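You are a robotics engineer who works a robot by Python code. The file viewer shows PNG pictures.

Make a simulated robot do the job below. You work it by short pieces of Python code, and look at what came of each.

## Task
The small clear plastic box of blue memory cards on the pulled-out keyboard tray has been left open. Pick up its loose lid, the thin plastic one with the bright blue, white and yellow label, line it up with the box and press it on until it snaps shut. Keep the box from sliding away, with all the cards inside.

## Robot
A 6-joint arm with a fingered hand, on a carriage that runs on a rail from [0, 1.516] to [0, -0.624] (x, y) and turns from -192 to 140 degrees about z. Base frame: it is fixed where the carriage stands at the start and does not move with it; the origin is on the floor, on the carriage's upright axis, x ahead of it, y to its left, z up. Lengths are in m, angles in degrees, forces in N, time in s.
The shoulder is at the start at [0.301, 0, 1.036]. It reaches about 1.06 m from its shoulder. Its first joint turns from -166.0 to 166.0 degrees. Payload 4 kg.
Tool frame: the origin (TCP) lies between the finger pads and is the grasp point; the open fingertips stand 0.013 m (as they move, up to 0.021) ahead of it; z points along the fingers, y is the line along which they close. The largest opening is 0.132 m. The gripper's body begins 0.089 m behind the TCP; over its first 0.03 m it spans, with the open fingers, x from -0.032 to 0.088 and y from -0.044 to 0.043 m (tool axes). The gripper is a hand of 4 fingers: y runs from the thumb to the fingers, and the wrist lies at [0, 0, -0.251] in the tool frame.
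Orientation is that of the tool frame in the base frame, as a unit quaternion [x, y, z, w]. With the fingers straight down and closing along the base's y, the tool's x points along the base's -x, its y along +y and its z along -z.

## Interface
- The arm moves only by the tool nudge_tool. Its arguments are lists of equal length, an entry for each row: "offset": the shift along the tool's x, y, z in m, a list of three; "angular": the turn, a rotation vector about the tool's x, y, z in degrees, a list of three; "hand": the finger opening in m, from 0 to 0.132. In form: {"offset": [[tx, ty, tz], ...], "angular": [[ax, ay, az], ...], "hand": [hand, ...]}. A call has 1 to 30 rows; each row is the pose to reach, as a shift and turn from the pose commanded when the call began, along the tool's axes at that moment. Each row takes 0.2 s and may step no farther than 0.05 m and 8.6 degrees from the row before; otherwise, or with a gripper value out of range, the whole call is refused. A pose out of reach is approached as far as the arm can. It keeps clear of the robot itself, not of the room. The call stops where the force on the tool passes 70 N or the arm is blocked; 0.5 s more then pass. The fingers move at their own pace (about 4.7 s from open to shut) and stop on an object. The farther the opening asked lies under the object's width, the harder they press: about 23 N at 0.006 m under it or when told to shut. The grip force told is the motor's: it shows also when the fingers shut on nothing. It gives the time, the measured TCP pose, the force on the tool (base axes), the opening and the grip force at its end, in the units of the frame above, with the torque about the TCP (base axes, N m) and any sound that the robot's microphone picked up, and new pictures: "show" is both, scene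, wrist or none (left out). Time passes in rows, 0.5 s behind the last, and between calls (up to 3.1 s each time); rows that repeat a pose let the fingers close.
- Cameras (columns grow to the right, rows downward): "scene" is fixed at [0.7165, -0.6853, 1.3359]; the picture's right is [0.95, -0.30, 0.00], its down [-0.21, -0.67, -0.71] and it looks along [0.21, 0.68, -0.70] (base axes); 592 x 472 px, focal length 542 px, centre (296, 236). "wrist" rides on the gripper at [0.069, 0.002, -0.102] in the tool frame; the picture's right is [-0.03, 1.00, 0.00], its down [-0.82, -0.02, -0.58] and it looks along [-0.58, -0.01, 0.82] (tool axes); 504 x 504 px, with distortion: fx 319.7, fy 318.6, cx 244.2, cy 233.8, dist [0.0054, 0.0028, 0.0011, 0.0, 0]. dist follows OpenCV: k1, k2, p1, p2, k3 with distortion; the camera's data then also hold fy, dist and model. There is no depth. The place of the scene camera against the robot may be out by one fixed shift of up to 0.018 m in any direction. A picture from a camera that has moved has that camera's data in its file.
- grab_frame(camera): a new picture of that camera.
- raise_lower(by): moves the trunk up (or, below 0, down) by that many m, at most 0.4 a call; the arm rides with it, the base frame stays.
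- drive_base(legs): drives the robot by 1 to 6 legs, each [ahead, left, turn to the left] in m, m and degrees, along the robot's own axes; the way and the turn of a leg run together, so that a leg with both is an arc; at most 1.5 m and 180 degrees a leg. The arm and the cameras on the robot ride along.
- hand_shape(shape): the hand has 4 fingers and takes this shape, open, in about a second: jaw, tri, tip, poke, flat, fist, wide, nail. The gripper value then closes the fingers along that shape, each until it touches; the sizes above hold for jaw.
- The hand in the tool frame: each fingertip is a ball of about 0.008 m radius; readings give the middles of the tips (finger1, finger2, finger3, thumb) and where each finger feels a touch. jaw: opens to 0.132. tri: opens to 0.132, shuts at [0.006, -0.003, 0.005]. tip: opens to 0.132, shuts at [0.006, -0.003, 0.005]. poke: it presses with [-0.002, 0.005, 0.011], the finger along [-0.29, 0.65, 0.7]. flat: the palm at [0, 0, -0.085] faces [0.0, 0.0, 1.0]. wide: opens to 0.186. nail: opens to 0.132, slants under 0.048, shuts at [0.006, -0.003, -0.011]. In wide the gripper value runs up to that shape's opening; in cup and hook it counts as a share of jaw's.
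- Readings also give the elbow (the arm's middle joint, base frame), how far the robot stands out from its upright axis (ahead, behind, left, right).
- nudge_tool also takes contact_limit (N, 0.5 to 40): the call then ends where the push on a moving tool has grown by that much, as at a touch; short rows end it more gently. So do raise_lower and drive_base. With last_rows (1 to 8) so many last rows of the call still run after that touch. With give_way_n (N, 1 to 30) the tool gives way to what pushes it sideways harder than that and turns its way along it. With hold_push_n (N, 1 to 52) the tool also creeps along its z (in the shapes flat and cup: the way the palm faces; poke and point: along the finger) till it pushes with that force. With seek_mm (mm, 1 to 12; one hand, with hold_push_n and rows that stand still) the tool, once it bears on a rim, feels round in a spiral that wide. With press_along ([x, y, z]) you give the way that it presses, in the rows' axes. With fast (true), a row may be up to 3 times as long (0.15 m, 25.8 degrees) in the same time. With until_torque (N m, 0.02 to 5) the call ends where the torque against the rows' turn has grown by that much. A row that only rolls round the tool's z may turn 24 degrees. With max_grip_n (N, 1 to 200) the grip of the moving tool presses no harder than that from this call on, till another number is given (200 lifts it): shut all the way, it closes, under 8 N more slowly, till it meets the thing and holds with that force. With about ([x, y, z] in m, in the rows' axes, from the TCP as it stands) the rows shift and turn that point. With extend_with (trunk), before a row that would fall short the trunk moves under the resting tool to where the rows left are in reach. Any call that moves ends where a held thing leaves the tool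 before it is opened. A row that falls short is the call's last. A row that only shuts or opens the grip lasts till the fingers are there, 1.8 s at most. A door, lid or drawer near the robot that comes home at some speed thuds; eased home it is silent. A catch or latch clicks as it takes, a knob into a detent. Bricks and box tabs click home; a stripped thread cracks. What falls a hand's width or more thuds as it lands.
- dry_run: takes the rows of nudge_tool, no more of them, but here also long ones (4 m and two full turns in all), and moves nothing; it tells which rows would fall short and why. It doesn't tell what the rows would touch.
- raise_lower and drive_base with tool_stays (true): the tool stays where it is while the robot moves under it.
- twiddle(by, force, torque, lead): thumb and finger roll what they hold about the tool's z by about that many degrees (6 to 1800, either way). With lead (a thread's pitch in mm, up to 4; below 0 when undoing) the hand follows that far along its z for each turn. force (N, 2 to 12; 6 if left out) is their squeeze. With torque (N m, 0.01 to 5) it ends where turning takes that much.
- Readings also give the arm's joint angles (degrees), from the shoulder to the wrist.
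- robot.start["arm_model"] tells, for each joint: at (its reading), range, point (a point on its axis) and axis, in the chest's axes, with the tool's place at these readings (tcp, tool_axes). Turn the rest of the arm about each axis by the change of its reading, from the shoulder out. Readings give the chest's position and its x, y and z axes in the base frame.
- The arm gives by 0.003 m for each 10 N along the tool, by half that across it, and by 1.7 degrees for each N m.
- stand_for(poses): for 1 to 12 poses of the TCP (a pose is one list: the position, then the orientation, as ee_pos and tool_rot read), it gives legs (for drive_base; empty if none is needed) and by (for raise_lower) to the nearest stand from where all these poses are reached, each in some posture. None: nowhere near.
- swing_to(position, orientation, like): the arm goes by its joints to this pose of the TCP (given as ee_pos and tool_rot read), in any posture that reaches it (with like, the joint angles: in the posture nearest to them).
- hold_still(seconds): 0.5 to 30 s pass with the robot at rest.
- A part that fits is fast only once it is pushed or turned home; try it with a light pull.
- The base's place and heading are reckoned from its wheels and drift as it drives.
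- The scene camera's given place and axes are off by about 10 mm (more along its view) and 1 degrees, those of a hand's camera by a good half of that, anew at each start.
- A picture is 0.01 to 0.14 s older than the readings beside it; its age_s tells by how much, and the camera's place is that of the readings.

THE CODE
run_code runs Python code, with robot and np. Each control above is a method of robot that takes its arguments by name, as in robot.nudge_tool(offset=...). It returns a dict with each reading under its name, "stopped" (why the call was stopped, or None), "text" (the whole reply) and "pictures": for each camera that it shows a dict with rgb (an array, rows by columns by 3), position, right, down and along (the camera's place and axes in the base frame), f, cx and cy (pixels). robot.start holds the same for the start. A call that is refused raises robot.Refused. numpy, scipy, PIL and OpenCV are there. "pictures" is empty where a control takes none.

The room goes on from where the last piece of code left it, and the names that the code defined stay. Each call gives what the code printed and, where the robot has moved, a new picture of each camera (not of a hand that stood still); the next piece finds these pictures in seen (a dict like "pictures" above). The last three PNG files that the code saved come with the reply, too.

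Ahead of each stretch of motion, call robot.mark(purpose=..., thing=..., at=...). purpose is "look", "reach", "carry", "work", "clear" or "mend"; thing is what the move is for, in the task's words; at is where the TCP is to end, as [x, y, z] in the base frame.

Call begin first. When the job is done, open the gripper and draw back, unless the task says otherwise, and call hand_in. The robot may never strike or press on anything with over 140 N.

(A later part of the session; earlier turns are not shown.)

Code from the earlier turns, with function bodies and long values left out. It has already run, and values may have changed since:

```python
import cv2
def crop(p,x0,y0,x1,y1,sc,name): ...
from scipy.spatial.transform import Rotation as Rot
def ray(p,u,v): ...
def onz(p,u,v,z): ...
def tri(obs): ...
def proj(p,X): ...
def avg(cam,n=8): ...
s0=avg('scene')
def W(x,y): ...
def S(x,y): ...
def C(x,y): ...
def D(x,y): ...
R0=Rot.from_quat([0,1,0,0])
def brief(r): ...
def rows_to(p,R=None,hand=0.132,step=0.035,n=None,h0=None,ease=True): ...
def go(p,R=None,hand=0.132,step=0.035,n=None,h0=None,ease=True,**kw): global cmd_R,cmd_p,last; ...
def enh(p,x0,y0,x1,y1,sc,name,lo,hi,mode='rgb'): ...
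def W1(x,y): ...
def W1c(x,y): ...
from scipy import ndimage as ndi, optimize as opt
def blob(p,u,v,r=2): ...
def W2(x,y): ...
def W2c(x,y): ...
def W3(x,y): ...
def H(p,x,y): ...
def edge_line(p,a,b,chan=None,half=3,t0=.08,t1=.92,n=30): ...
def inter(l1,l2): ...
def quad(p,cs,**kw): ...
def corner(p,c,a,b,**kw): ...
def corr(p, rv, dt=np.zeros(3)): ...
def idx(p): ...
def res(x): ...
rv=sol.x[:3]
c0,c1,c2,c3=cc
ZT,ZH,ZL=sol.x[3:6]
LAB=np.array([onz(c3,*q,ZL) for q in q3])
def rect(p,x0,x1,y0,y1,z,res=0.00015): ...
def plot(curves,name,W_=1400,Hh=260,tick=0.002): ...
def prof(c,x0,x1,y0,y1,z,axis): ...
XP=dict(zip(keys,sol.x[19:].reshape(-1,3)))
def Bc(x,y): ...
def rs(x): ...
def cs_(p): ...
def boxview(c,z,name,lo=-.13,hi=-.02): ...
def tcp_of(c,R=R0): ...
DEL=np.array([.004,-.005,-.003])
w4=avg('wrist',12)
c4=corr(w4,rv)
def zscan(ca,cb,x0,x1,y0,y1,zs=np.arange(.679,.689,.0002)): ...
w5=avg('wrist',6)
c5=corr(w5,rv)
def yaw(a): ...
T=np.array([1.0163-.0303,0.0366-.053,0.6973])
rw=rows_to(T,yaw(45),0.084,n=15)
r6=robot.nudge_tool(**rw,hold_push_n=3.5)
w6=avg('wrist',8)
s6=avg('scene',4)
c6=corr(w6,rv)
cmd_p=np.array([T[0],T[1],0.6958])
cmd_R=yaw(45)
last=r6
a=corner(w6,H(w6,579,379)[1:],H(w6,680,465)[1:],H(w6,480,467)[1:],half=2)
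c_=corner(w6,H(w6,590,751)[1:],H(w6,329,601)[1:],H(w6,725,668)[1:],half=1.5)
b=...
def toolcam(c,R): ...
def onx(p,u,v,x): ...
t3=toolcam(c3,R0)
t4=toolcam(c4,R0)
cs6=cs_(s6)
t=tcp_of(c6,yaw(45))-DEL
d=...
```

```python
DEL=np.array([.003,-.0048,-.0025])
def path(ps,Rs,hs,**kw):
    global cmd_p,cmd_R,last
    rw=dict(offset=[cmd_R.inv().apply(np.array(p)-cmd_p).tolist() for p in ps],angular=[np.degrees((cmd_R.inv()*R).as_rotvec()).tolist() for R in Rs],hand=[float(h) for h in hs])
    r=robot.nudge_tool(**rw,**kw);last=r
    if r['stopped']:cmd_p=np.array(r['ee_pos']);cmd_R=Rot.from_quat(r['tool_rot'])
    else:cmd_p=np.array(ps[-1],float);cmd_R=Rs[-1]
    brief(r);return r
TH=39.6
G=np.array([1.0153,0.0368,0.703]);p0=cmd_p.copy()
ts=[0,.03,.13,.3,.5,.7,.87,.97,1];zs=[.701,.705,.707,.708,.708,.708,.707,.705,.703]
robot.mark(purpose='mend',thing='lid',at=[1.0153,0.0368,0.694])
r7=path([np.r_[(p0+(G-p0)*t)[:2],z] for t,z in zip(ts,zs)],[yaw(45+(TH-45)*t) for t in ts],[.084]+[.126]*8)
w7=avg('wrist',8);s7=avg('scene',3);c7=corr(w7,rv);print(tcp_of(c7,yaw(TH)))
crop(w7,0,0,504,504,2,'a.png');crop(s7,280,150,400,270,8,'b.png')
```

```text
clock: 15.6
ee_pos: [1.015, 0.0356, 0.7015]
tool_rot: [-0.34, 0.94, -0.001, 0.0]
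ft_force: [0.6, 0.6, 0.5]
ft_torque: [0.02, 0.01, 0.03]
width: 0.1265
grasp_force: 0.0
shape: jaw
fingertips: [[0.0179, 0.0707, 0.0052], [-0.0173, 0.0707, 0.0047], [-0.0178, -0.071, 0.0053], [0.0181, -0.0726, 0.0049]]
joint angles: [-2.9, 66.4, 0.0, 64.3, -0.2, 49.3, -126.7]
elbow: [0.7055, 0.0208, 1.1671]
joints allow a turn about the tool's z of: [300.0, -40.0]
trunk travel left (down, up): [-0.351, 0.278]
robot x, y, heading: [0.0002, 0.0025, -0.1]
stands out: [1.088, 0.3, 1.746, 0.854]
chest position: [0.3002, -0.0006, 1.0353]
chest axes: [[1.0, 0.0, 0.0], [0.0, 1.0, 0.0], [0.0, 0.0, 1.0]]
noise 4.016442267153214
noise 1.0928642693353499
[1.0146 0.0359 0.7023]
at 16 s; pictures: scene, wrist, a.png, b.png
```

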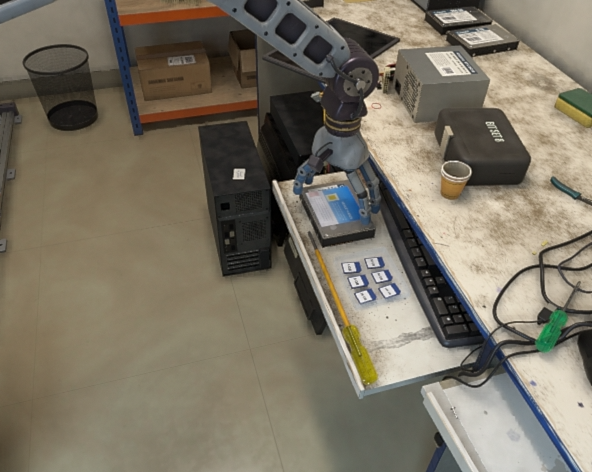

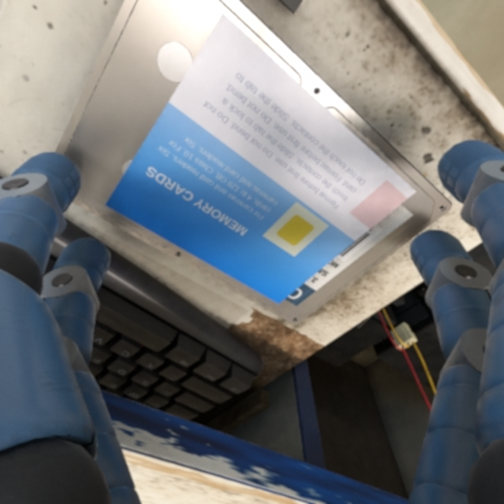

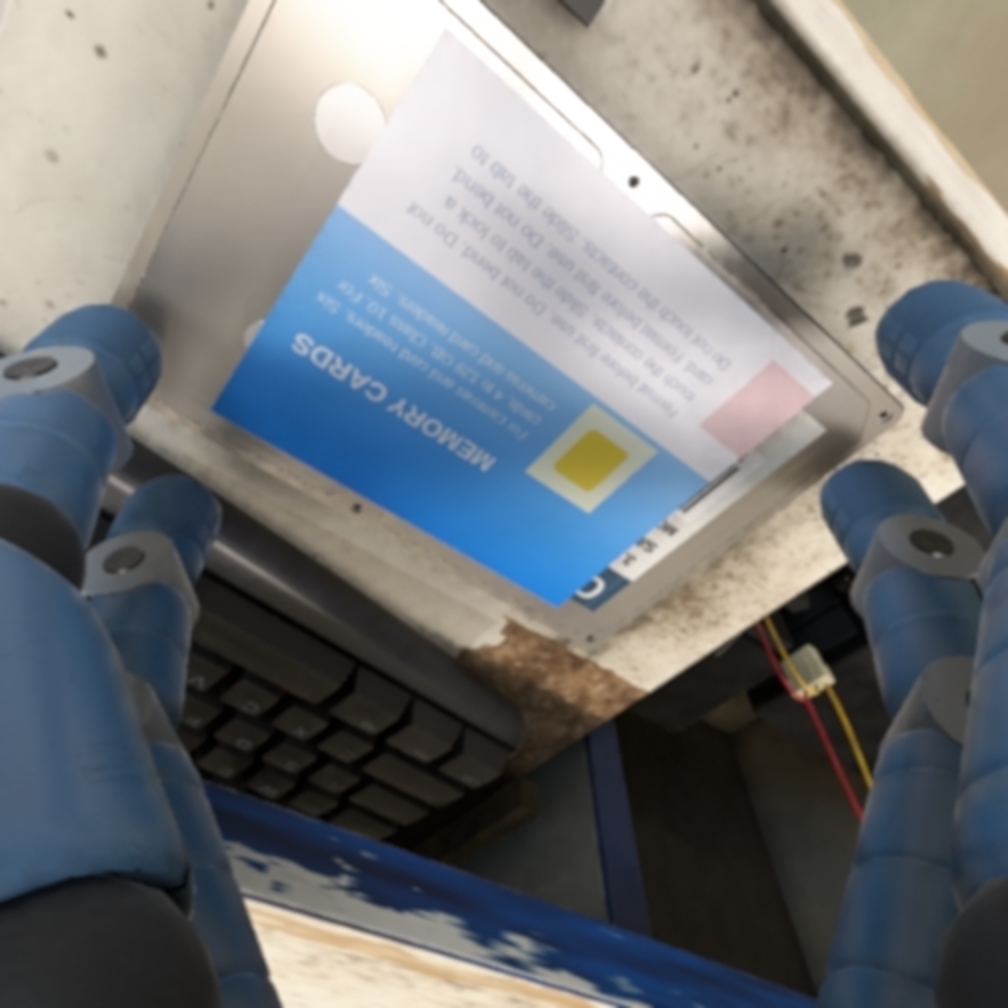

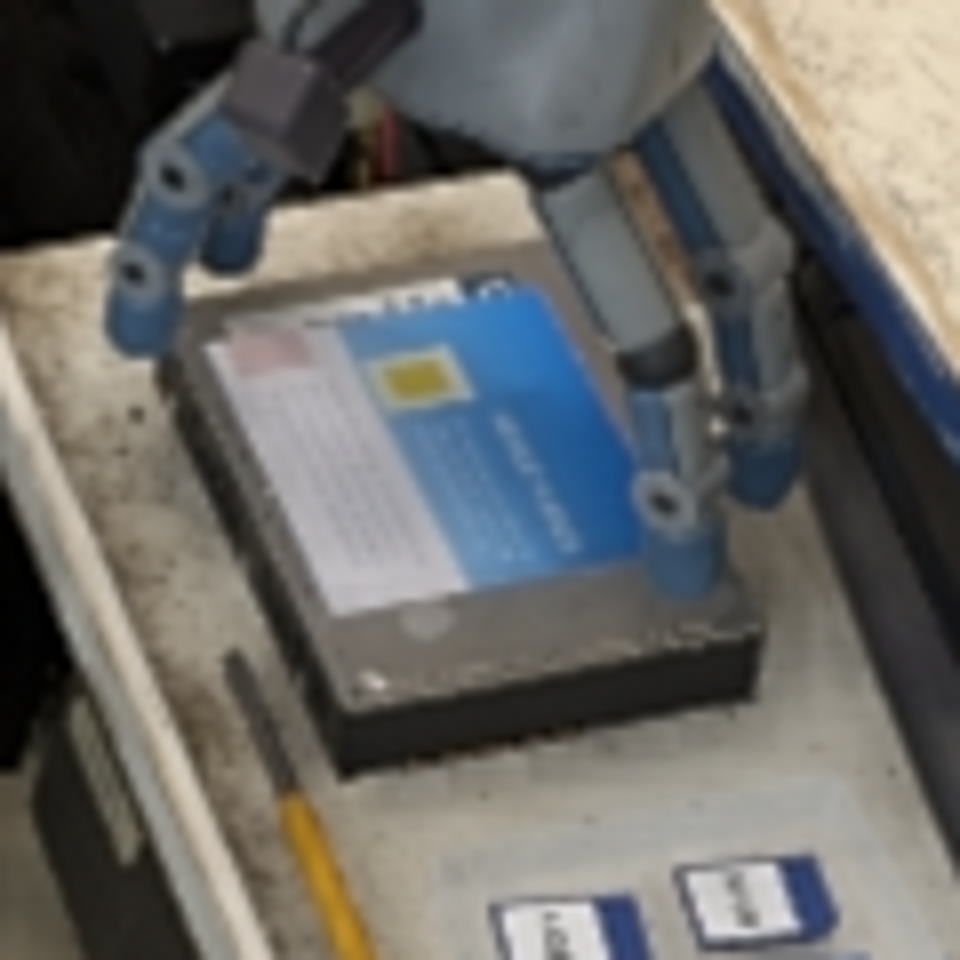

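```python
def camtrue(p,R):
    # wrist camera in the measuring frame (robot frame minus DEL), for any yaw
    c=corr(p,rv);c['position']=c['position']+R.apply(R0.inv().apply(DEL))-DEL;return c
LC=LAB.mean(0);LM=np.array([[-1,-1,0],[-1,1,0],[1,1,0],[1,-1,0]])*[0.0853/2,0.0987/2,0]
# label texture as a template, for tracking the lid
tmpl,txs,tys=rect(c4,LC[0]-.05,LC[0]+.05,LC[1]-.057,LC[1]+.057,ZL,0.0002)
def lidfit(c,guess,free=False,half=3):
    P=np.array(guess[:3])+Rot.from_euler('z',guess[3],degrees=True).apply(LM)
    q=quad(c,proj(c,P),half=half);q=np.array(quad(c,q,half=1.5))
    def f(x):
        ang=[x[4],x[5],x[3]] if free else [0,0,x[3]]
        return (proj(c,x[:3]+Rot.from_euler('xyz',ang,degrees=True).apply(LM))-q).ravel()
    o=opt.least_squares(f,np.r_[guess,0,0] if free else np.array(guess,float),x_scale=[1e-3]*3+[1]*(3 if free else 1))
    return o.x,np.abs(o.fun).max(),q
k7=camtrue(w7,yaw(TH));print(lidfit(k7,[*LC,0]))
robot.mark(purpose='reach',thing='lid',at=[1.0155,0.0372,0.694])
r8=go([1.0155,0.0372,0.690],hand=0.126,n=10,ease=False,contact_limit=2.0)
w8=avg('wrist',6);k8=camtrue(w8,yaw(TH));print(tcp_of(corr(w8,rv),yaw(TH)),lidfit(k8,[*LC,0]))
```

```text
(array([1.0112, 0.041 , 0.6857, 0.007 ]), np.float64(0.3584195923393736), array([[222.1224,  13.3846],
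       [415.8755, 191.0119],
       [278.1397, 303.1157],
       [104.7337, 204.151 ]], dtype=float32))
clock: 18.0
ee_pos: [1.016, 0.0365, 0.6935]
tool_rot: [-0.34, 0.94, -0.001, 0.001]
ft_force: [1.0, 0.3, 0.9]
ft_torque: [0.0, 0.0, 0.02]
width: 0.1264
grasp_force: 0.1
shape: jaw
fingertips: [[0.0179, 0.0707, 0.0052], [-0.0173, 0.0707, 0.0047], [-0.0178, -0.071, 0.0053], [0.0184, -0.0716, 0.0049]]
touch: [-, [-0.0175, 0.0713, 0.0118], -, [0.018, -0.0711, 0.0135]]
joint angles: [-2.9, 67.3, 0.0, 63.9, -0.2, 48.8, -126.8]
elbow: [0.7078, 0.0202, 1.161]
joints allow a turn about the tool's z of: [300.0, -40.0]
trunk travel left (down, up): [-0.351, 0.278]
robot x, y, heading: [0.0002, 0.0025, -0.1]
stands out: [1.089, 0.3, 1.746, 0.854]
chest position: [0.3002, -0.0006, 1.0353]
chest axes: [[1.0, 0.0, 0.0], [0.0, 1.0, 0.0], [0.0, 0.0, 1.0]]
stopped in row 10: the force on the tool changed by as much as was asked; the commanded pose now lies on the row's line, as far along as the tool got
noise 1.086913770265703
[1.0152 0.0359 0.6931] (array([1.0113, 0.0412, 0.6854, 0.0159]), np.float64(0.24444660605189483), array([[221.8546,  11.6186],
       [427.2374, 200.642 ],
       [280.8439, 315.5566],
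       [ 97.8079, 214.1486]], dtype=float32))
at 18 s; pictures: scene, wrist
```

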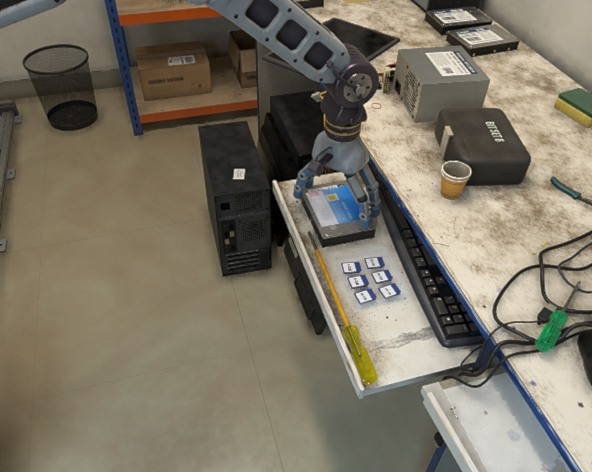

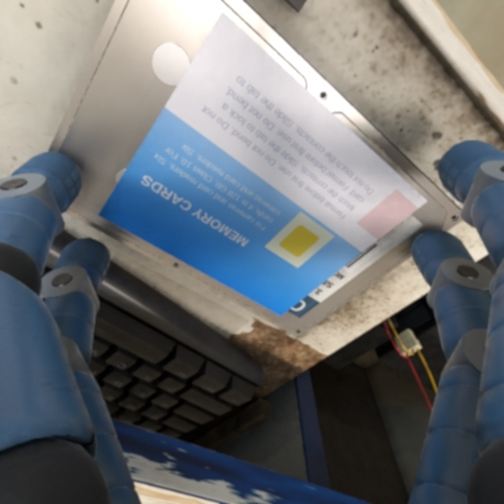

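```python
cmd_p=np.array([1.0155,0.0371,0.6933]);cmd_R=yaw(TH);p0=cmd_p.copy()
dv=np.array([-.031,-.0535,0])
robot.mark(purpose='work',thing='lid',at=(p0+dv).tolist())
ts=[0,.02,.08,.17,.27,.35]
r9=path([p0+dv*t for t in ts],[yaw(TH)]*6,[.117]*6)
w9=avg('wrist',6);s9=avg('scene',3);k9=camtrue(w9,yaw(TH));print(tcp_of(corr(w9,rv),yaw(TH)),lidfit(k9,[*(LC+dv*.32),0],half=6))
crop(w9,0,0,504,504,2,'a.png');crop(s9,280,160,400,280,8,'b.png')
```

```text
clock: 19.8
ee_pos: [1.0043, 0.0183, 0.6941]
tool_rot: [-0.339, 0.941, 0.002, 0.0]
ft_force: [0.0, 0.0, 2.4]
ft_torque: [0.15, 0.07, -0.01]
width: 0.1144
grasp_force: 0.1
shape: jaw
fingertips: [[0.0181, 0.0674, 0.0051], [-0.0191, 0.0683, 0.0049], [-0.0185, -0.0663, 0.0052], [0.0182, -0.0667, 0.0049]]
touch: [-, [-0.0179, 0.0683, 0.0114], -, -]
joint angles: [-1.4, 65.6, 0.0, 67.7, 0.2, 46.7, -128.4]
elbow: [0.7018, 0.0125, 1.1746]
joints allow a turn about the tool's z of: [300.0, -40.0]
trunk travel left (down, up): [-0.351, 0.278]
robot x, y, heading: [0.0002, 0.0025, -0.1]
stands out: [1.076, 0.3, 1.746, 0.854]
chest position: [0.3001, -0.0007, 1.0353]
chest axes: [[1.0, -0.0002, 0.0001], [0.0002, 1.0, 0.0], [-0.0001, 0.0, 1.0]]
stopped in row 6: the held thing left the tool; the commanded pose is now the measured one
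noise 5.048553053169968
noise 1.0930911650779067
[1.0039 0.0169 0.6938] (array([1.0011, 0.0255, 0.686 , 0.1819]), np.float64(9.4028736247584), array([[225.4823,  26.7086],
       [435.0925, 206.9202],
       [279.978 , 308.885 ],
       [100.7898, 222.534 ]], dtype=float32))
at 20 s; pictures: scene, wrist, a.png, b.png
```

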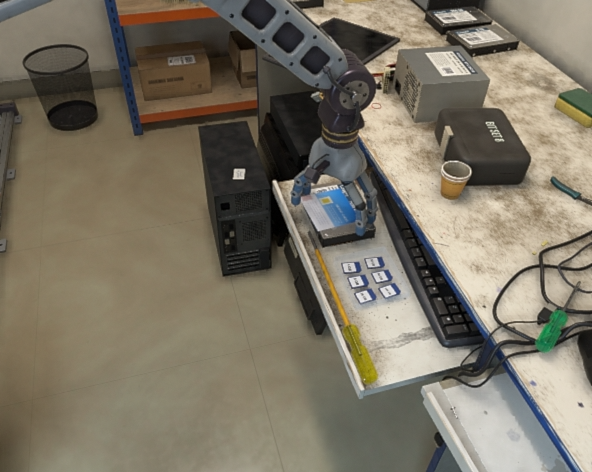

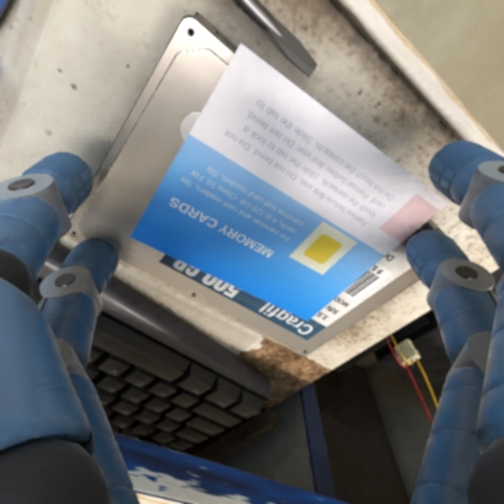

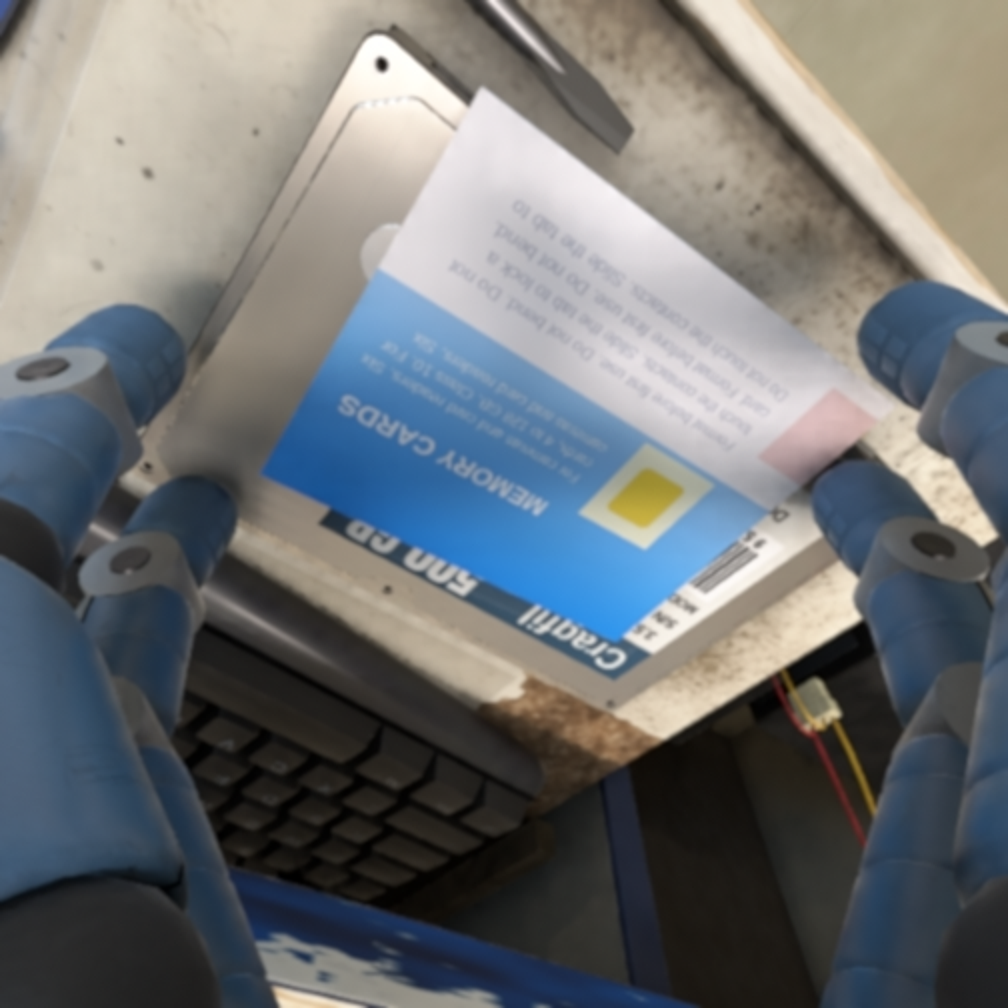

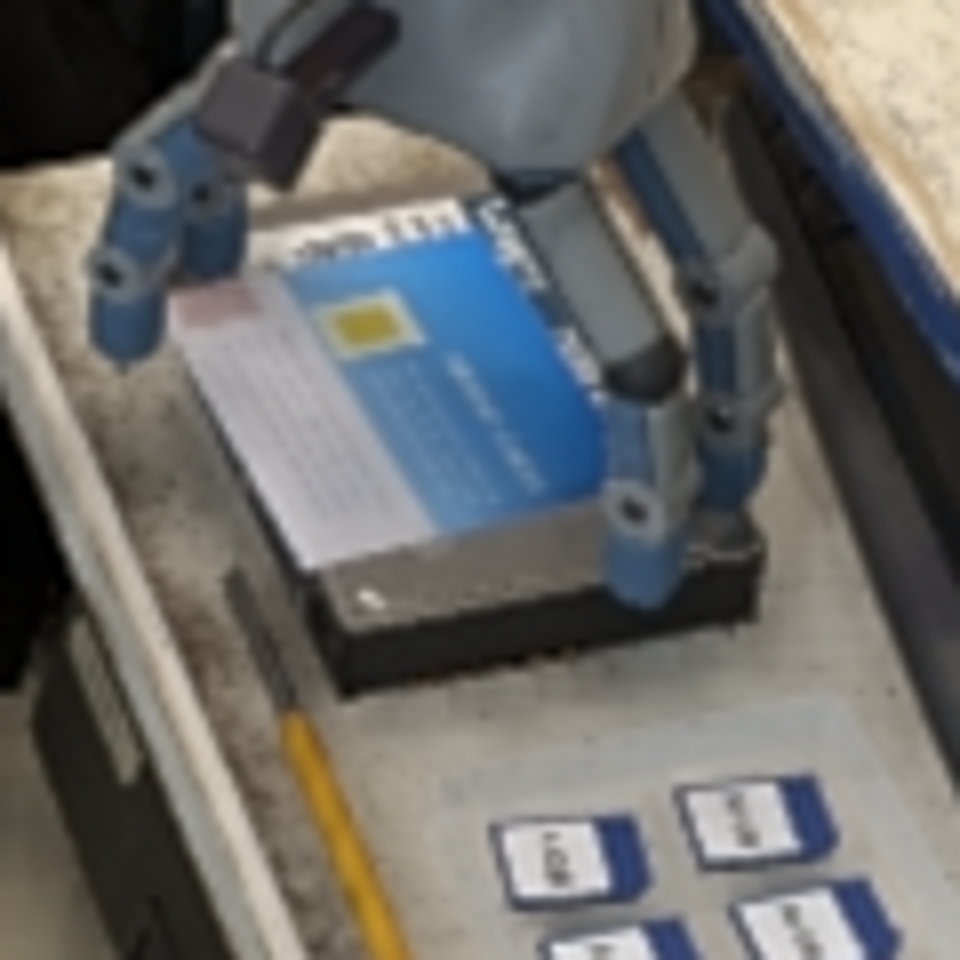

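```python
def lid_from(c,qs,half=2.5,free=False):
    P=np.array([onz(c,x/2-.5,y/2-.5,ZL) for x,y in qs]);d=P[3]-P[0]
    return lidfit(c,[*P.mean(0),np.degrees(np.arctan2(d[1],d[0]))],half=half,free=free)
def rel(r,p,R,L):
    t=tcp_of(corr(p,rv),R)-DEL;tips=t+Rot.from_quat(r['tool_rot']).apply(r['fingertips'])
    print('tcp',t,'\ntips',tips,'\nin lid frame',Rot.from_euler('z',-L[3],degrees=True).apply(tips-L[:3]))
L9=lid_from(k9,[(479,85),(893,410),(614,644),(261,474)]);print(L9)
rel(r9,w9,yaw(TH),L9[0])
rel(r8,w8,yaw(TH),lidfit(k8,[*LC,0])[0])
for k,q in(('hNL',(381,64)),('hFM',(387,590)),('hFL',(148,466))):print(k,onz(k9,*blob(*H(w9,*q))[1:],ZH),XP[k])
print(onz(k9,*blob(*H(w9,148,173))[1:],ZT),XP['tH'])
enh(w9,220,10,504,290,4,'a.png',80,240)
enh(w9,220,10,504,290,4,'b.png',-40,0,'br')
```

```text
(array([0.9989, 0.0343, 0.6855, 3.8929]), np.float64(0.8235642947464612), array([[240.5545,  42.375 ],
       [448.124 , 202.7952],
       [306.5876, 321.0367],
       [129.4423, 236.2431]], dtype=float32))
tcp [1.0009 0.0217 0.6963] 
tips [[ 0.944   0.0621  0.6914]
 [ 0.9721  0.0865  0.6917]
 [ 1.0575 -0.0176  0.6909]
 [ 1.0294 -0.0413  0.6911]] 
in lid frame [[-0.0529  0.0315  0.006 ]
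 [-0.0232  0.0539  0.0062]
 [ 0.0549 -0.0557  0.0054]
 [ 0.0253 -0.0774  0.0057]]
tcp [1.0122 0.0407 0.6956] 
tips [[ 0.9533  0.0836  0.6902]
 [ 0.9803  0.1061  0.6907]
 [ 1.0714 -0.0025  0.6905]
 [ 1.0439 -0.0261  0.6909]] 
in lid frame [[-0.058   0.0424  0.0048]
 [-0.0309  0.0649  0.0053]
 [ 0.0601 -0.0438  0.0051]
 [ 0.0326 -0.0674  0.0054]]
hNL [ 0.9668 -0.0315  0.6817] [ 0.9672 -0.0302  0.6817]
hFM [1.0614 0.0301 0.6817] [1.0613 0.0315 0.6817]
hFL [ 1.0609 -0.0315  0.6817] [ 1.0611 -0.0303  0.6817]
[ 1.0142 -0.0601  0.657 ] [ 1.0143 -0.0588  0.657 ]
at 20 s; pictures: a.png, b.png
```

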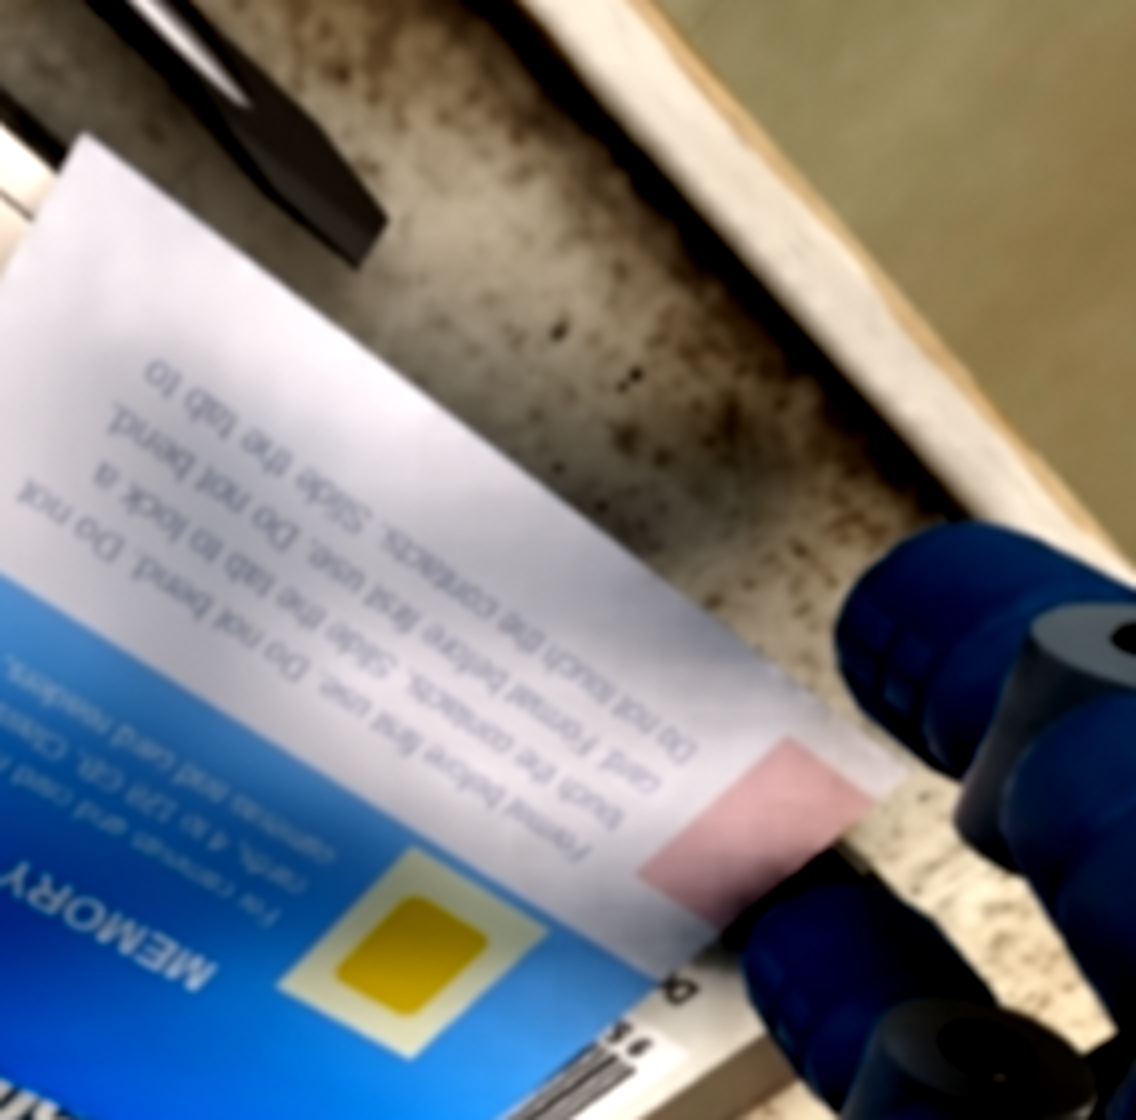

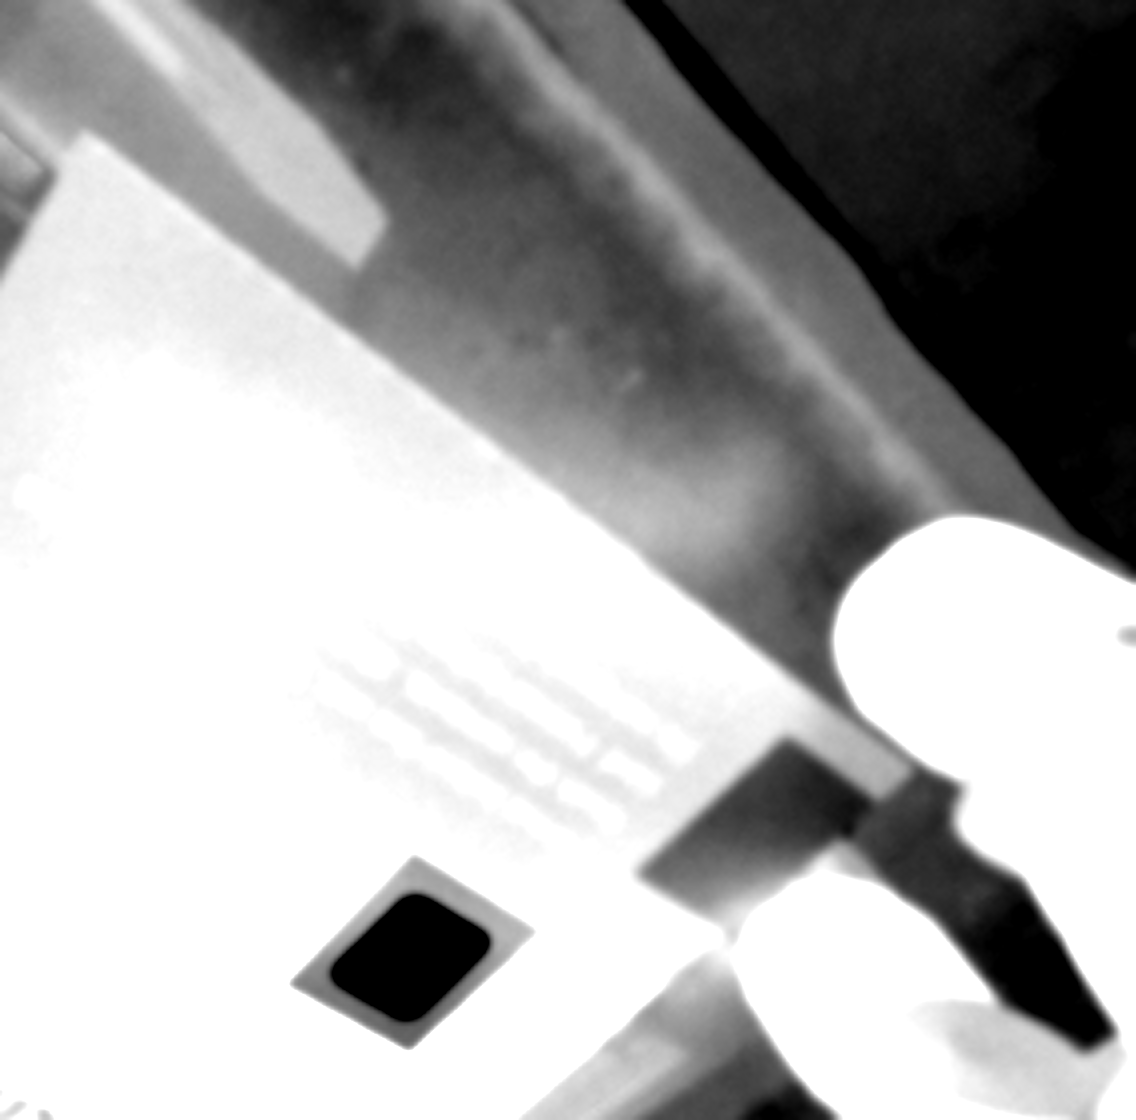

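```python
def dense(c,x0,mask_pts=None):
    # edge points all round the label, the colour border and the yellow patch, fitted in 6 dof
    segs=SEG;x=np.array(x0,float)
    for half in(3,1.5):
        M=lambda x,P:x[:3]+Rot.from_euler('xyz',[x[4],x[5],x[3]],degrees=True).apply(P)
        E=[edge_line(c,*proj(c,M(x,np.array(s_))),half=half,n=24 if np.linalg.norm(s_[0]-s_[1])>.03 else 8,t0=.06 if np.linalg.norm(s_[0]-s_[1])>.03 else .2,t1=.94 if np.linalg.norm(s_[0]-s_[1])>.03 else .8)[1] for s_ in segs]
        Dn=[np.array([ray(c,*e)[1] for e in ee]) for ee in E]
        def f(x):
            o=[]
            for s_,dn in zip(segs,Dn):
                A=M(x,np.array(s_))-c['position'];n=np.cross(A[0],A[1]);o.append(dn@n/np.linalg.norm(n)*320)
            return np.concatenate(o)
        o=opt.least_squares(f,x,x_scale=[1e-3]*3+[1]*3,loss='cauchy',f_scale=.2);x=o.x
    return x,np.median(np.abs(o.fun))
L4,_,q4=lidfit(c4,[*LC,0],free=True);print(L4,_)
def tolid(c,L,q):
    R=Rot.from_euler('xyz',[L[4],L[5],L[3]],degrees=True);o,d=ray(c,*q);o=R.inv().apply(o-L[:3]);d=R.inv().apply(d);return o-d*o[2]/d[2]
yq=[tolid(c4,L4,q) for q in quad(c4,[H(w4,*c)[1:] for c in [(576,331),(667,329),(656,418),(570,420)]],half=1.2,t0=.2,t1=.8,n=10)]
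l,_=edge_line(c4,H(w4,300,331)[1:],H(w4,560,325)[1:],half=2);bl=[tolid(c4,L4,l[2:]+l[:2]*t) for t in(-65,65)]
SEG=[(LM[i],LM[(i+1)%4]) for i in range(4)]+[(yq[i],yq[(i+1)%4]) for i in(1,2,3)]+[tuple(bl)]
k5=camtrue(w5,R0);k6=camtrue(w6,yaw(45))
for n,c in(('3',c3),('4',c4),('5',k5),('6',k6),('7',k7),('8',k8)):print(n,dense(c,[*(LC-(0 if n in'345' else np.array([.0006,.0006,0]))),0,0,0]))
print('9',dense(k9,[*L9[0],0,0]))
```

```text
[1.0123 0.0422 0.6854 0.0881 0.1684 0.1967] 0.16947874326632473
3 (array([ 1.0123,  0.0415,  0.6852, -0.0865,  0.0951, -0.0277]), np.float64(0.06045308235311109))
4 (array([1.0122, 0.0422, 0.6854, 0.1332, 0.2082, 0.0994]), np.float64(0.09135097087096744))
5 (array([ 1.0133,  0.0415,  0.6856, -0.1224,  0.0239,  0.0173]), np.float64(0.09807770250904228))
6 (array([ 1.0118,  0.0419,  0.6861, -0.0127,  0.0935, -0.2297]), np.float64(0.0840618564338345))
7 (array([ 1.0112,  0.041 ,  0.6857,  0.0597,  0.1531, -0.1322]), np.float64(0.08718619618401696))
8 (array([ 1.0112,  0.0412,  0.6855,  0.0682,  0.1568, -0.0647]), np.float64(0.09747184373879672))
9 (array([ 0.9988,  0.0343,  0.6856,  3.9597, -0.3334,  0.2031]), np.float64(0.09223450954727558))
at 20 s; pictures: none, as the robot has not moved
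```

```python
DEL=np.array([.0033,-.0052,-.0025])
cmd_p=np.array([1.004,0.0175,0.6939]);cmd_R=Rot.from_quat(r9['tool_rot'])
TH=42
robot.mark(purpose='mend',thing='lid',at=[1.0025,0.0300,0.6928])
ps=[[1.004,.0180,.6965],[1.0035,.023,.6965],[1.003,.029,.696],[1.0025,.0303,.694],[1.0025,.0303,.6928],[1.000,.030,.6928],[.9965,.0295,.6928],[.993,.029,.6928],[.9895,.0285,.6928]]
r10=path(ps[:5],[yaw(a) for a in(40,41,42,42,42)],[.125]*5)
robot.mark(purpose='work',thing='lid',at=ps[-1])
w10=avg('wrist',4);k10=camtrue(w10,yaw(TH));L10=dense(k10,[*L9[0],0,0]);print(L10);rel(r10,w10,yaw(TH),L10[0])
```

```text
clock: 21.6
ee_pos: [1.0023, 0.0305, 0.6942]
tool_rot: [-0.36, 0.933, -0.002, 0.002]
ft_force: [0.0, 0.0, 1.3]
ft_torque: [0.05, 0.03, 0.02]
width: 0.1251
grasp_force: 0.1
shape: jaw
fingertips: [[0.0183, 0.0698, 0.0054], [-0.017, 0.0708, 0.006], [-0.0172, -0.0712, 0.0048], [0.0185, -0.071, 0.0047]]
touch: [-, [-0.0184, 0.0711, 0.0119], [-0.0183, -0.071, 0.0128], -]
joint angles: [-2.6, 65.4, 0.0, 68.3, -0.3, 46.0, -129.5]
elbow: [0.7026, 0.0171, 1.1772]
joints allow a turn about the tool's z of: [300.0, -40.0]
trunk travel left (down, up): [-0.351, 0.278]
robot x, y, heading: [0.0002, 0.0025, -0.1]
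stands out: [1.077, 0.3, 1.746, 0.854]
chest position: [0.3001, -0.0006, 1.0353]
chest axes: [[1.0, 0.0, 0.0001], [0.0, 1.0, 0.0], [-0.0001, 0.0, 1.0]]
noise 2.230633101216875
(array([0.9975, 0.0355, 0.6865, 4.805 , 0.4827, 0.3567]), np.float64(0.11129744124849107))
tcp [0.9981 0.036  0.6959] 
tips [[ 0.9377  0.0754  0.6901]
 [ 0.9632  0.0998  0.6896]
 [ 1.0587 -0.0052  0.6915]
 [ 1.0321 -0.0291  0.6915]] 
in lid frame [[-0.0563  0.0447  0.0036]
 [-0.0288  0.0669  0.0031]
 [ 0.0576 -0.0457  0.005 ]
 [ 0.0291 -0.0673  0.005 ]]
at 22 s; pictures: scene, wrist
```

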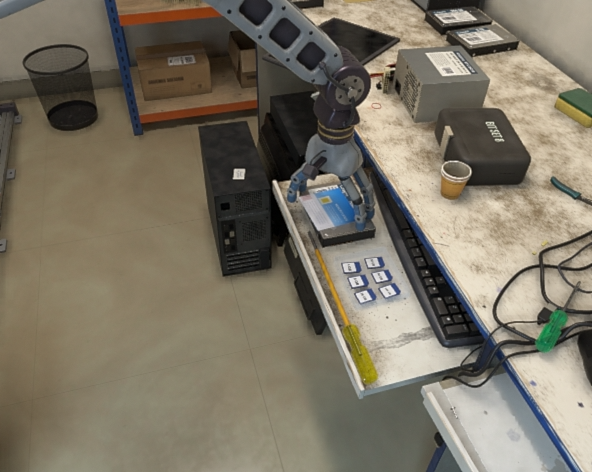

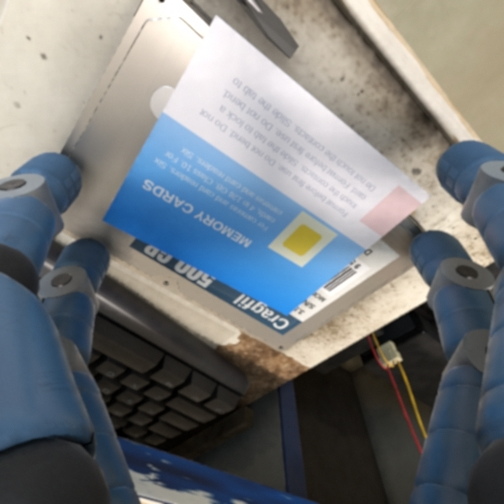

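```python
robot.mark(purpose='work',thing='lid',at=[.988,.0303,.6928])
r11=go([.988,.0303,.6928],hand=.125,n=5)
def look(r,guess,n=4):
    p=avg('wrist',n);R=cmd_R;k=camtrue(p,R)
    L=dense(k,guess);L=dense(k,L[0]);print('lid',L);rel(r,p,R,L[0]);return p,k,L[0]
def coarse(k,guess,rng=.012,ar=10):
    # template match of the label in a rectified view
    best=None;g=np.array(guess)
    im,xs,ys=rect(k,g[0]-.07,g[0]+.07,g[1]-.07,g[1]+.07,g[2],0.0005)
    t0,_,_=rect(c4,L4[0]-.06,L4[0]+.06,L4[1]-.06,L4[1]+.06,ZL,0.0005);t0=t0[:240,:240]
    f=lambda a:((a[...,2]-a[...,0])/(a.mean(2)+20)).astype(np.float32)
    for a in np.arange(g[3]-ar,g[3]+ar,.5):
        t=cv2.warpAffine(f(t0),cv2.getRotationMatrix2D((120,120),a,1),(240,240))[30:211,20:221]
        m=cv2.matchTemplate(f(im),t,cv2.TM_CCOEFF_NORMED);i,j=np.unravel_index(m.argmax(),m.shape)
        if best is None or m.max()>best[0]:best=(m.max(),xs[i+90],ys[j+100],a)
    return [best[1],best[2],g[2],best[3],0,0]
def look(r,guess,n=4,co=True):
    p=avg('wrist',n);R=cmd_R;k=camtrue(p,R)
    L=dense(k,coarse(k,guess) if co else guess);L=dense(k,L[0]);print('lid',L);rel(r,p,R,L[0]);return p,k,L[0]
w11,k11,L11=look(r11,[.987,.035,ZL,2])
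```

```text
clock: 22.9
ee_pos: [0.9893, 0.0309, 0.693]
tool_rot: [-0.36, 0.933, -0.003, 0.002]
ft_force: [-0.1, 0.3, 0.1]
ft_torque: [-0.04, -0.06, -0.01]
width: 0.1242
grasp_force: 0.0
shape: jaw
fingertips: [[0.0183, 0.0698, 0.0054], [-0.017, 0.0708, 0.006], [-0.0173, -0.07, 0.0052], [0.0185, -0.0698, 0.005]]
touch: [-, -, [-0.0165, -0.0683, 0.0126], -]
joint angles: [-2.7, 63.7, 0.0, 72.4, -0.4, 43.6, -129.3]
elbow: [0.6988, 0.0189, 1.1892]
joints allow a turn about the tool's z of: [300.0, -40.0]
trunk travel left (down, up): [-0.351, 0.278]
robot x, y, heading: [0.0002, 0.0025, -0.1]
stands out: [1.063, 0.3, 1.746, 0.854]
chest position: [0.3002, -0.0006, 1.0353]
chest axes: [[1.0, 0.0, 0.0], [0.0, 1.0, 0.0], [0.0, 0.0, 1.0]]
noise 1.1466727894198465
lid (array([ 0.992 ,  0.0375,  0.6861,  0.8183, -0.4733, -0.1489]), np.float64(0.10543195013594725))
tcp [0.985  0.0354 0.6958] 
tips [[ 0.9246  0.0748  0.6899]
 [ 0.9501  0.0992  0.6893]
 [ 1.0449 -0.0049  0.6911]
 [ 1.0182 -0.0288  0.6913]] 
in lid frame [[-0.0669  0.0382  0.0038]
 [-0.0411  0.0623  0.0033]
 [ 0.0522 -0.0432  0.0051]
 [ 0.0252 -0.0667  0.0052]]
at 23 s; pictures: scene, wrist
```

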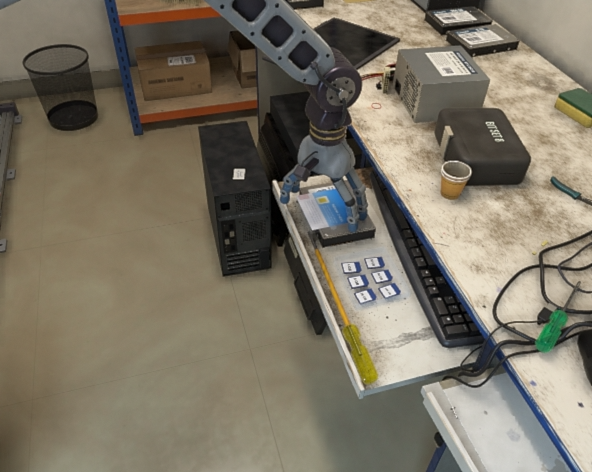

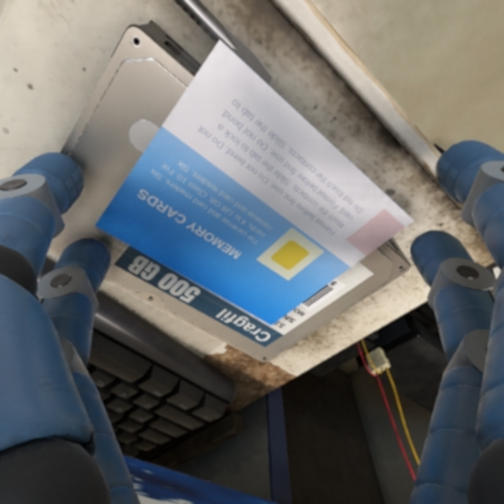

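```python
for z in(.664,.668,.672,.676):print(z,onz(c1,250,166,z)[:2],onz(c2,250,103.5,z)[:2],onz(c3,250,45.5,z)[:2],onz(k9,*H(w9,800,128)[1:],z)[:2])
zs=np.arange(.66,.69,.0005);zl=zs[np.argmin([abs(onz(c1,250,166,z)[0]-onz(c3,250,45.5,z)[0]) for z in zs])];print('lip top',zl)
assert zl<.6745
Rt=yaw(42)*Rot.from_euler('x',1.6,degrees=True)
a=np.array([.990,.0310,.6909]);b=np.array([.990,-.0125,.6909])
robot.mark(purpose='work',thing='lid',at=b.tolist())
ts=[0,.03,.1,.2,.32,.44,.56,.68,.8,.9,.97,1]
r12=path([[.9893,.0312,.6917]]+[a+(b-a)*t for t in ts],[yaw(42)*Rot.from_euler('x',1.0,degrees=True)]+[Rt]*len(ts),[.125]*2+[.121]*(len(ts)-1))
w12,k12,L12=look(r12,[.990,-.005,ZL,4]);s12=avg('scene',3)
crop(w12,0,0,504,504,2,'a.png');crop(s12,270,170,410,310,7,'b.png')
```

```text
0.664 [ 0.9315 -0.1674] [ 0.9331 -0.0806] [0.9326 0.0399] [0.9306 0.0332]
0.668 [ 0.9299 -0.1675] [ 0.9322 -0.0806] [0.9322 0.0398] [0.9313 0.0315]
0.672 [ 0.9282 -0.1675] [ 0.9313 -0.0807] [0.9319 0.0398] [0.9319 0.0298]
0.676 [ 0.9265 -0.1675] [ 0.9304 -0.0807] [0.9316 0.0397] [0.9326 0.0281]
lip top 0.6609999999999999
clock: 25.8
ee_pos: [0.9904, -0.0117, 0.6911]
tool_rot: [-0.36, 0.933, -0.014, 0.004]
ft_force: [0.5, -0.2, 0.5]
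ft_torque: [-0.08, -0.06, -0.03]
width: 0.1197
grasp_force: 0.1
shape: jaw
fingertips: [[0.0175, 0.0678, 0.0055], [-0.018, 0.0678, 0.0056], [-0.0185, -0.0677, 0.0055], [0.0174, -0.0691, 0.0055]]
touch: [-, -, [-0.0193, -0.0672, 0.0123], -]
joint angles: [0.4, 63.7, 0.0, 72.8, -2.0, 42.5, -131.2]
elbow: [0.6977, -0.001, 1.1859]
joints allow a turn about the tool's z of: [300.0, -40.0]
trunk travel left (down, up): [-0.351, 0.278]
robot x, y, heading: [0.0002, 0.0025, -0.1]
stands out: [1.064, 0.3, 1.746, 0.854]
chest position: [0.3001, -0.0006, 1.0353]
chest axes: [[1.0, 0.0, 0.0], [0.0, 1.0, 0.0], [0.0, 0.0, 1.0]]
stopped in row 13: the held thing left the tool; the commanded pose is now the measured one
noise 7.6893452922756085
lid (array([ 1.0018,  0.0029,  0.6807, -6.0011,  4.4402, -8.0627]), np.float64(0.6589201831586663))
tcp [ 0.9867 -0.0066  0.6928] 
tips [[ 0.9284  0.0317  0.6854]
 [ 0.9547  0.0555  0.6852]
 [ 1.046  -0.0445  0.6892]
 [ 1.0204 -0.0696  0.6894]] 
in lid frame [[-0.076   0.021   0.0047]
 [-0.0524  0.0475  0.0045]
 [ 0.0489 -0.0424  0.0085]
 [ 0.026  -0.0701  0.0086]]
noise 1.093752906589624
at 26 s; pictures: scene, wrist, a.png, b.png
```

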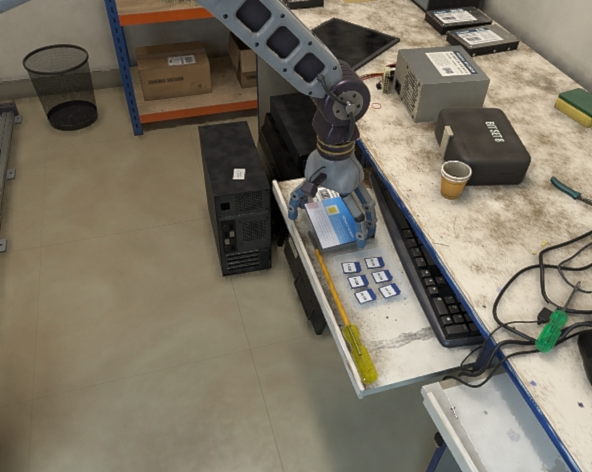

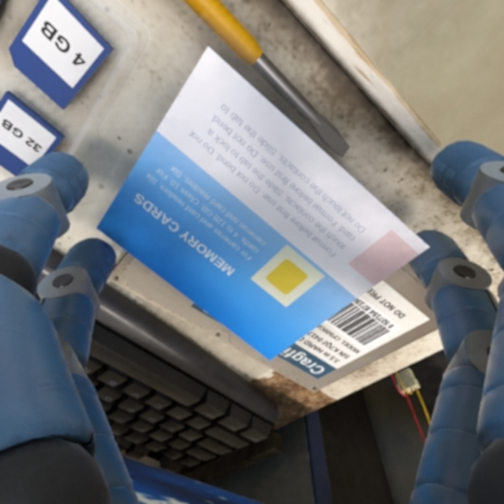

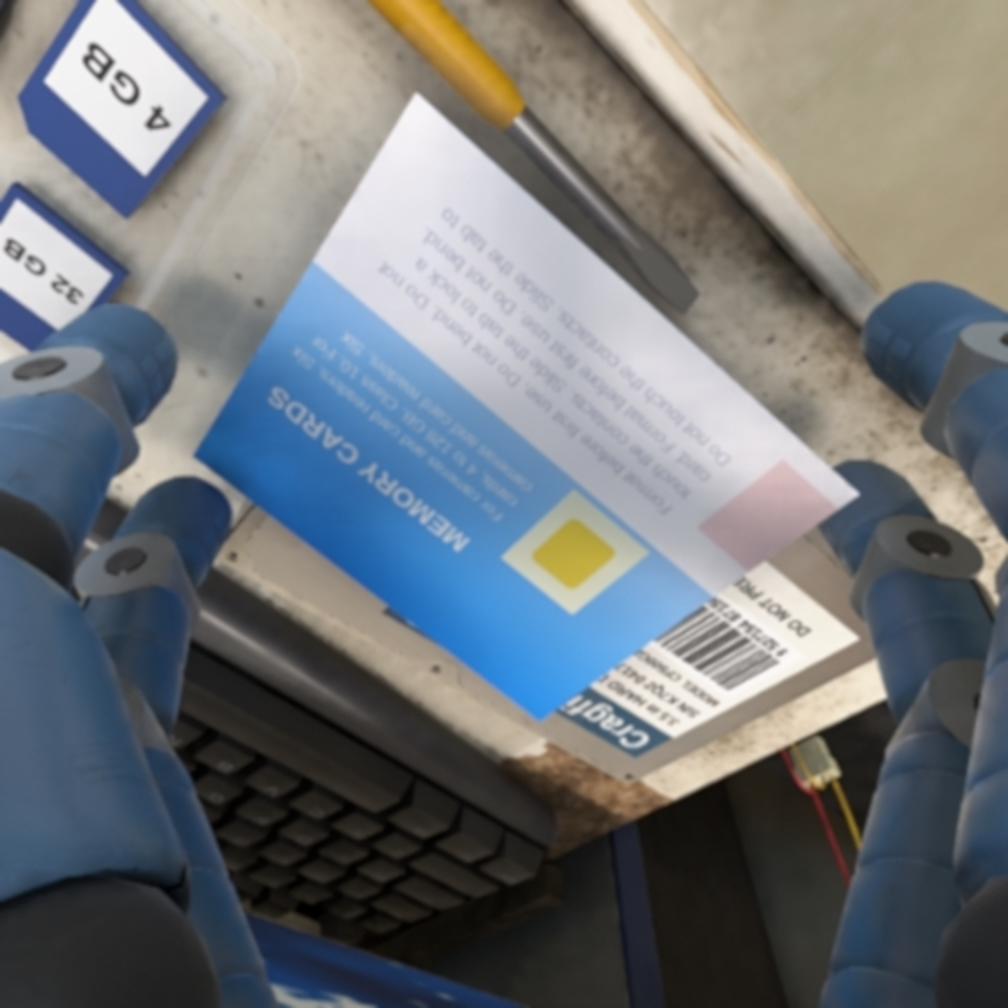

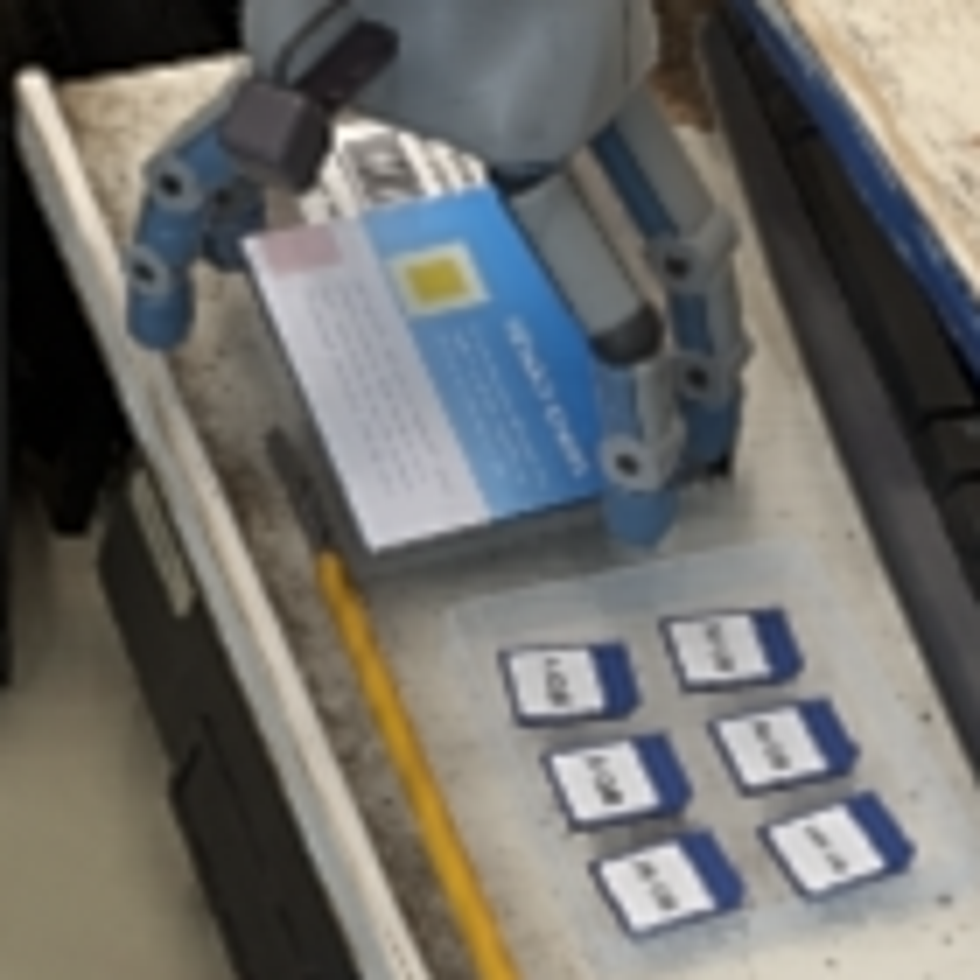

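```python
def pose_from(k,qs,guess):
    q=np.array(qs)/2-.5
    f=lambda x:(proj(k,x[:3]+Rot.from_euler('xyz',[x[4],x[5],x[3]],degrees=True).apply(LM))-q).ravel()
    o=opt.least_squares(f,guess,x_scale=[1e-3]*3+[1]*3);print('corner fit',o.x,np.abs(o.fun).max())
    return dense(k,o.x)
def LR(L):return Rot.from_euler('xyz',[L[4],L[5],L[3]],degrees=True)
def rel(r,p,R,L):
    t=tcp_of(corr(p,rv),R)-DEL;tips=t+Rot.from_quat(r['tool_rot']).apply(r['fingertips'])
    print('tcp',t,'\ntips',tips,'\nin lid frame',LR(L).inv().apply(tips-L[:3]))
L12,e=pose_from(k12,[(416,92),(859,494),(540,721),(195,453)],[.99,0,ZL,0,0,0]);print(L12,e);rel(r12,w12,cmd_R,L12)
print('corners',L12[:3]+LR(L12).apply(np.sign(LM)*[.0485,.0555,0]))
enh(w12,330,130,504,330,6,'a.png',20,200)
enh(w12,20,120,194,320,6,'b.png',20,200)
```

```text
corner fit [ 0.9959 -0.006   0.6911  2.926  14.0441 -0.5626] 0.0648329010505222
[ 0.9958 -0.0059  0.6917  2.7746 13.2966 -0.7356] 0.09347583553297764
tcp [ 0.9867 -0.0066  0.6928] 
tips [[ 0.9284  0.0317  0.6854]
 [ 0.9547  0.0555  0.6852]
 [ 1.046  -0.0445  0.6892]
 [ 1.0204 -0.0696  0.6894]] 
in lid frame [[-0.0656  0.0385 -0.0147]
 [-0.0382  0.0603 -0.0204]
 [ 0.0483 -0.0405  0.0064]
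 [ 0.0214 -0.0636  0.0124]]
corners [[ 0.9501 -0.0622  0.6783]
 [ 0.9445  0.0457  0.7038]
 [ 1.0414  0.0504  0.7051]
 [ 1.047  -0.0575  0.6795]]
at 26 s; pictures: a.png, b.png
```

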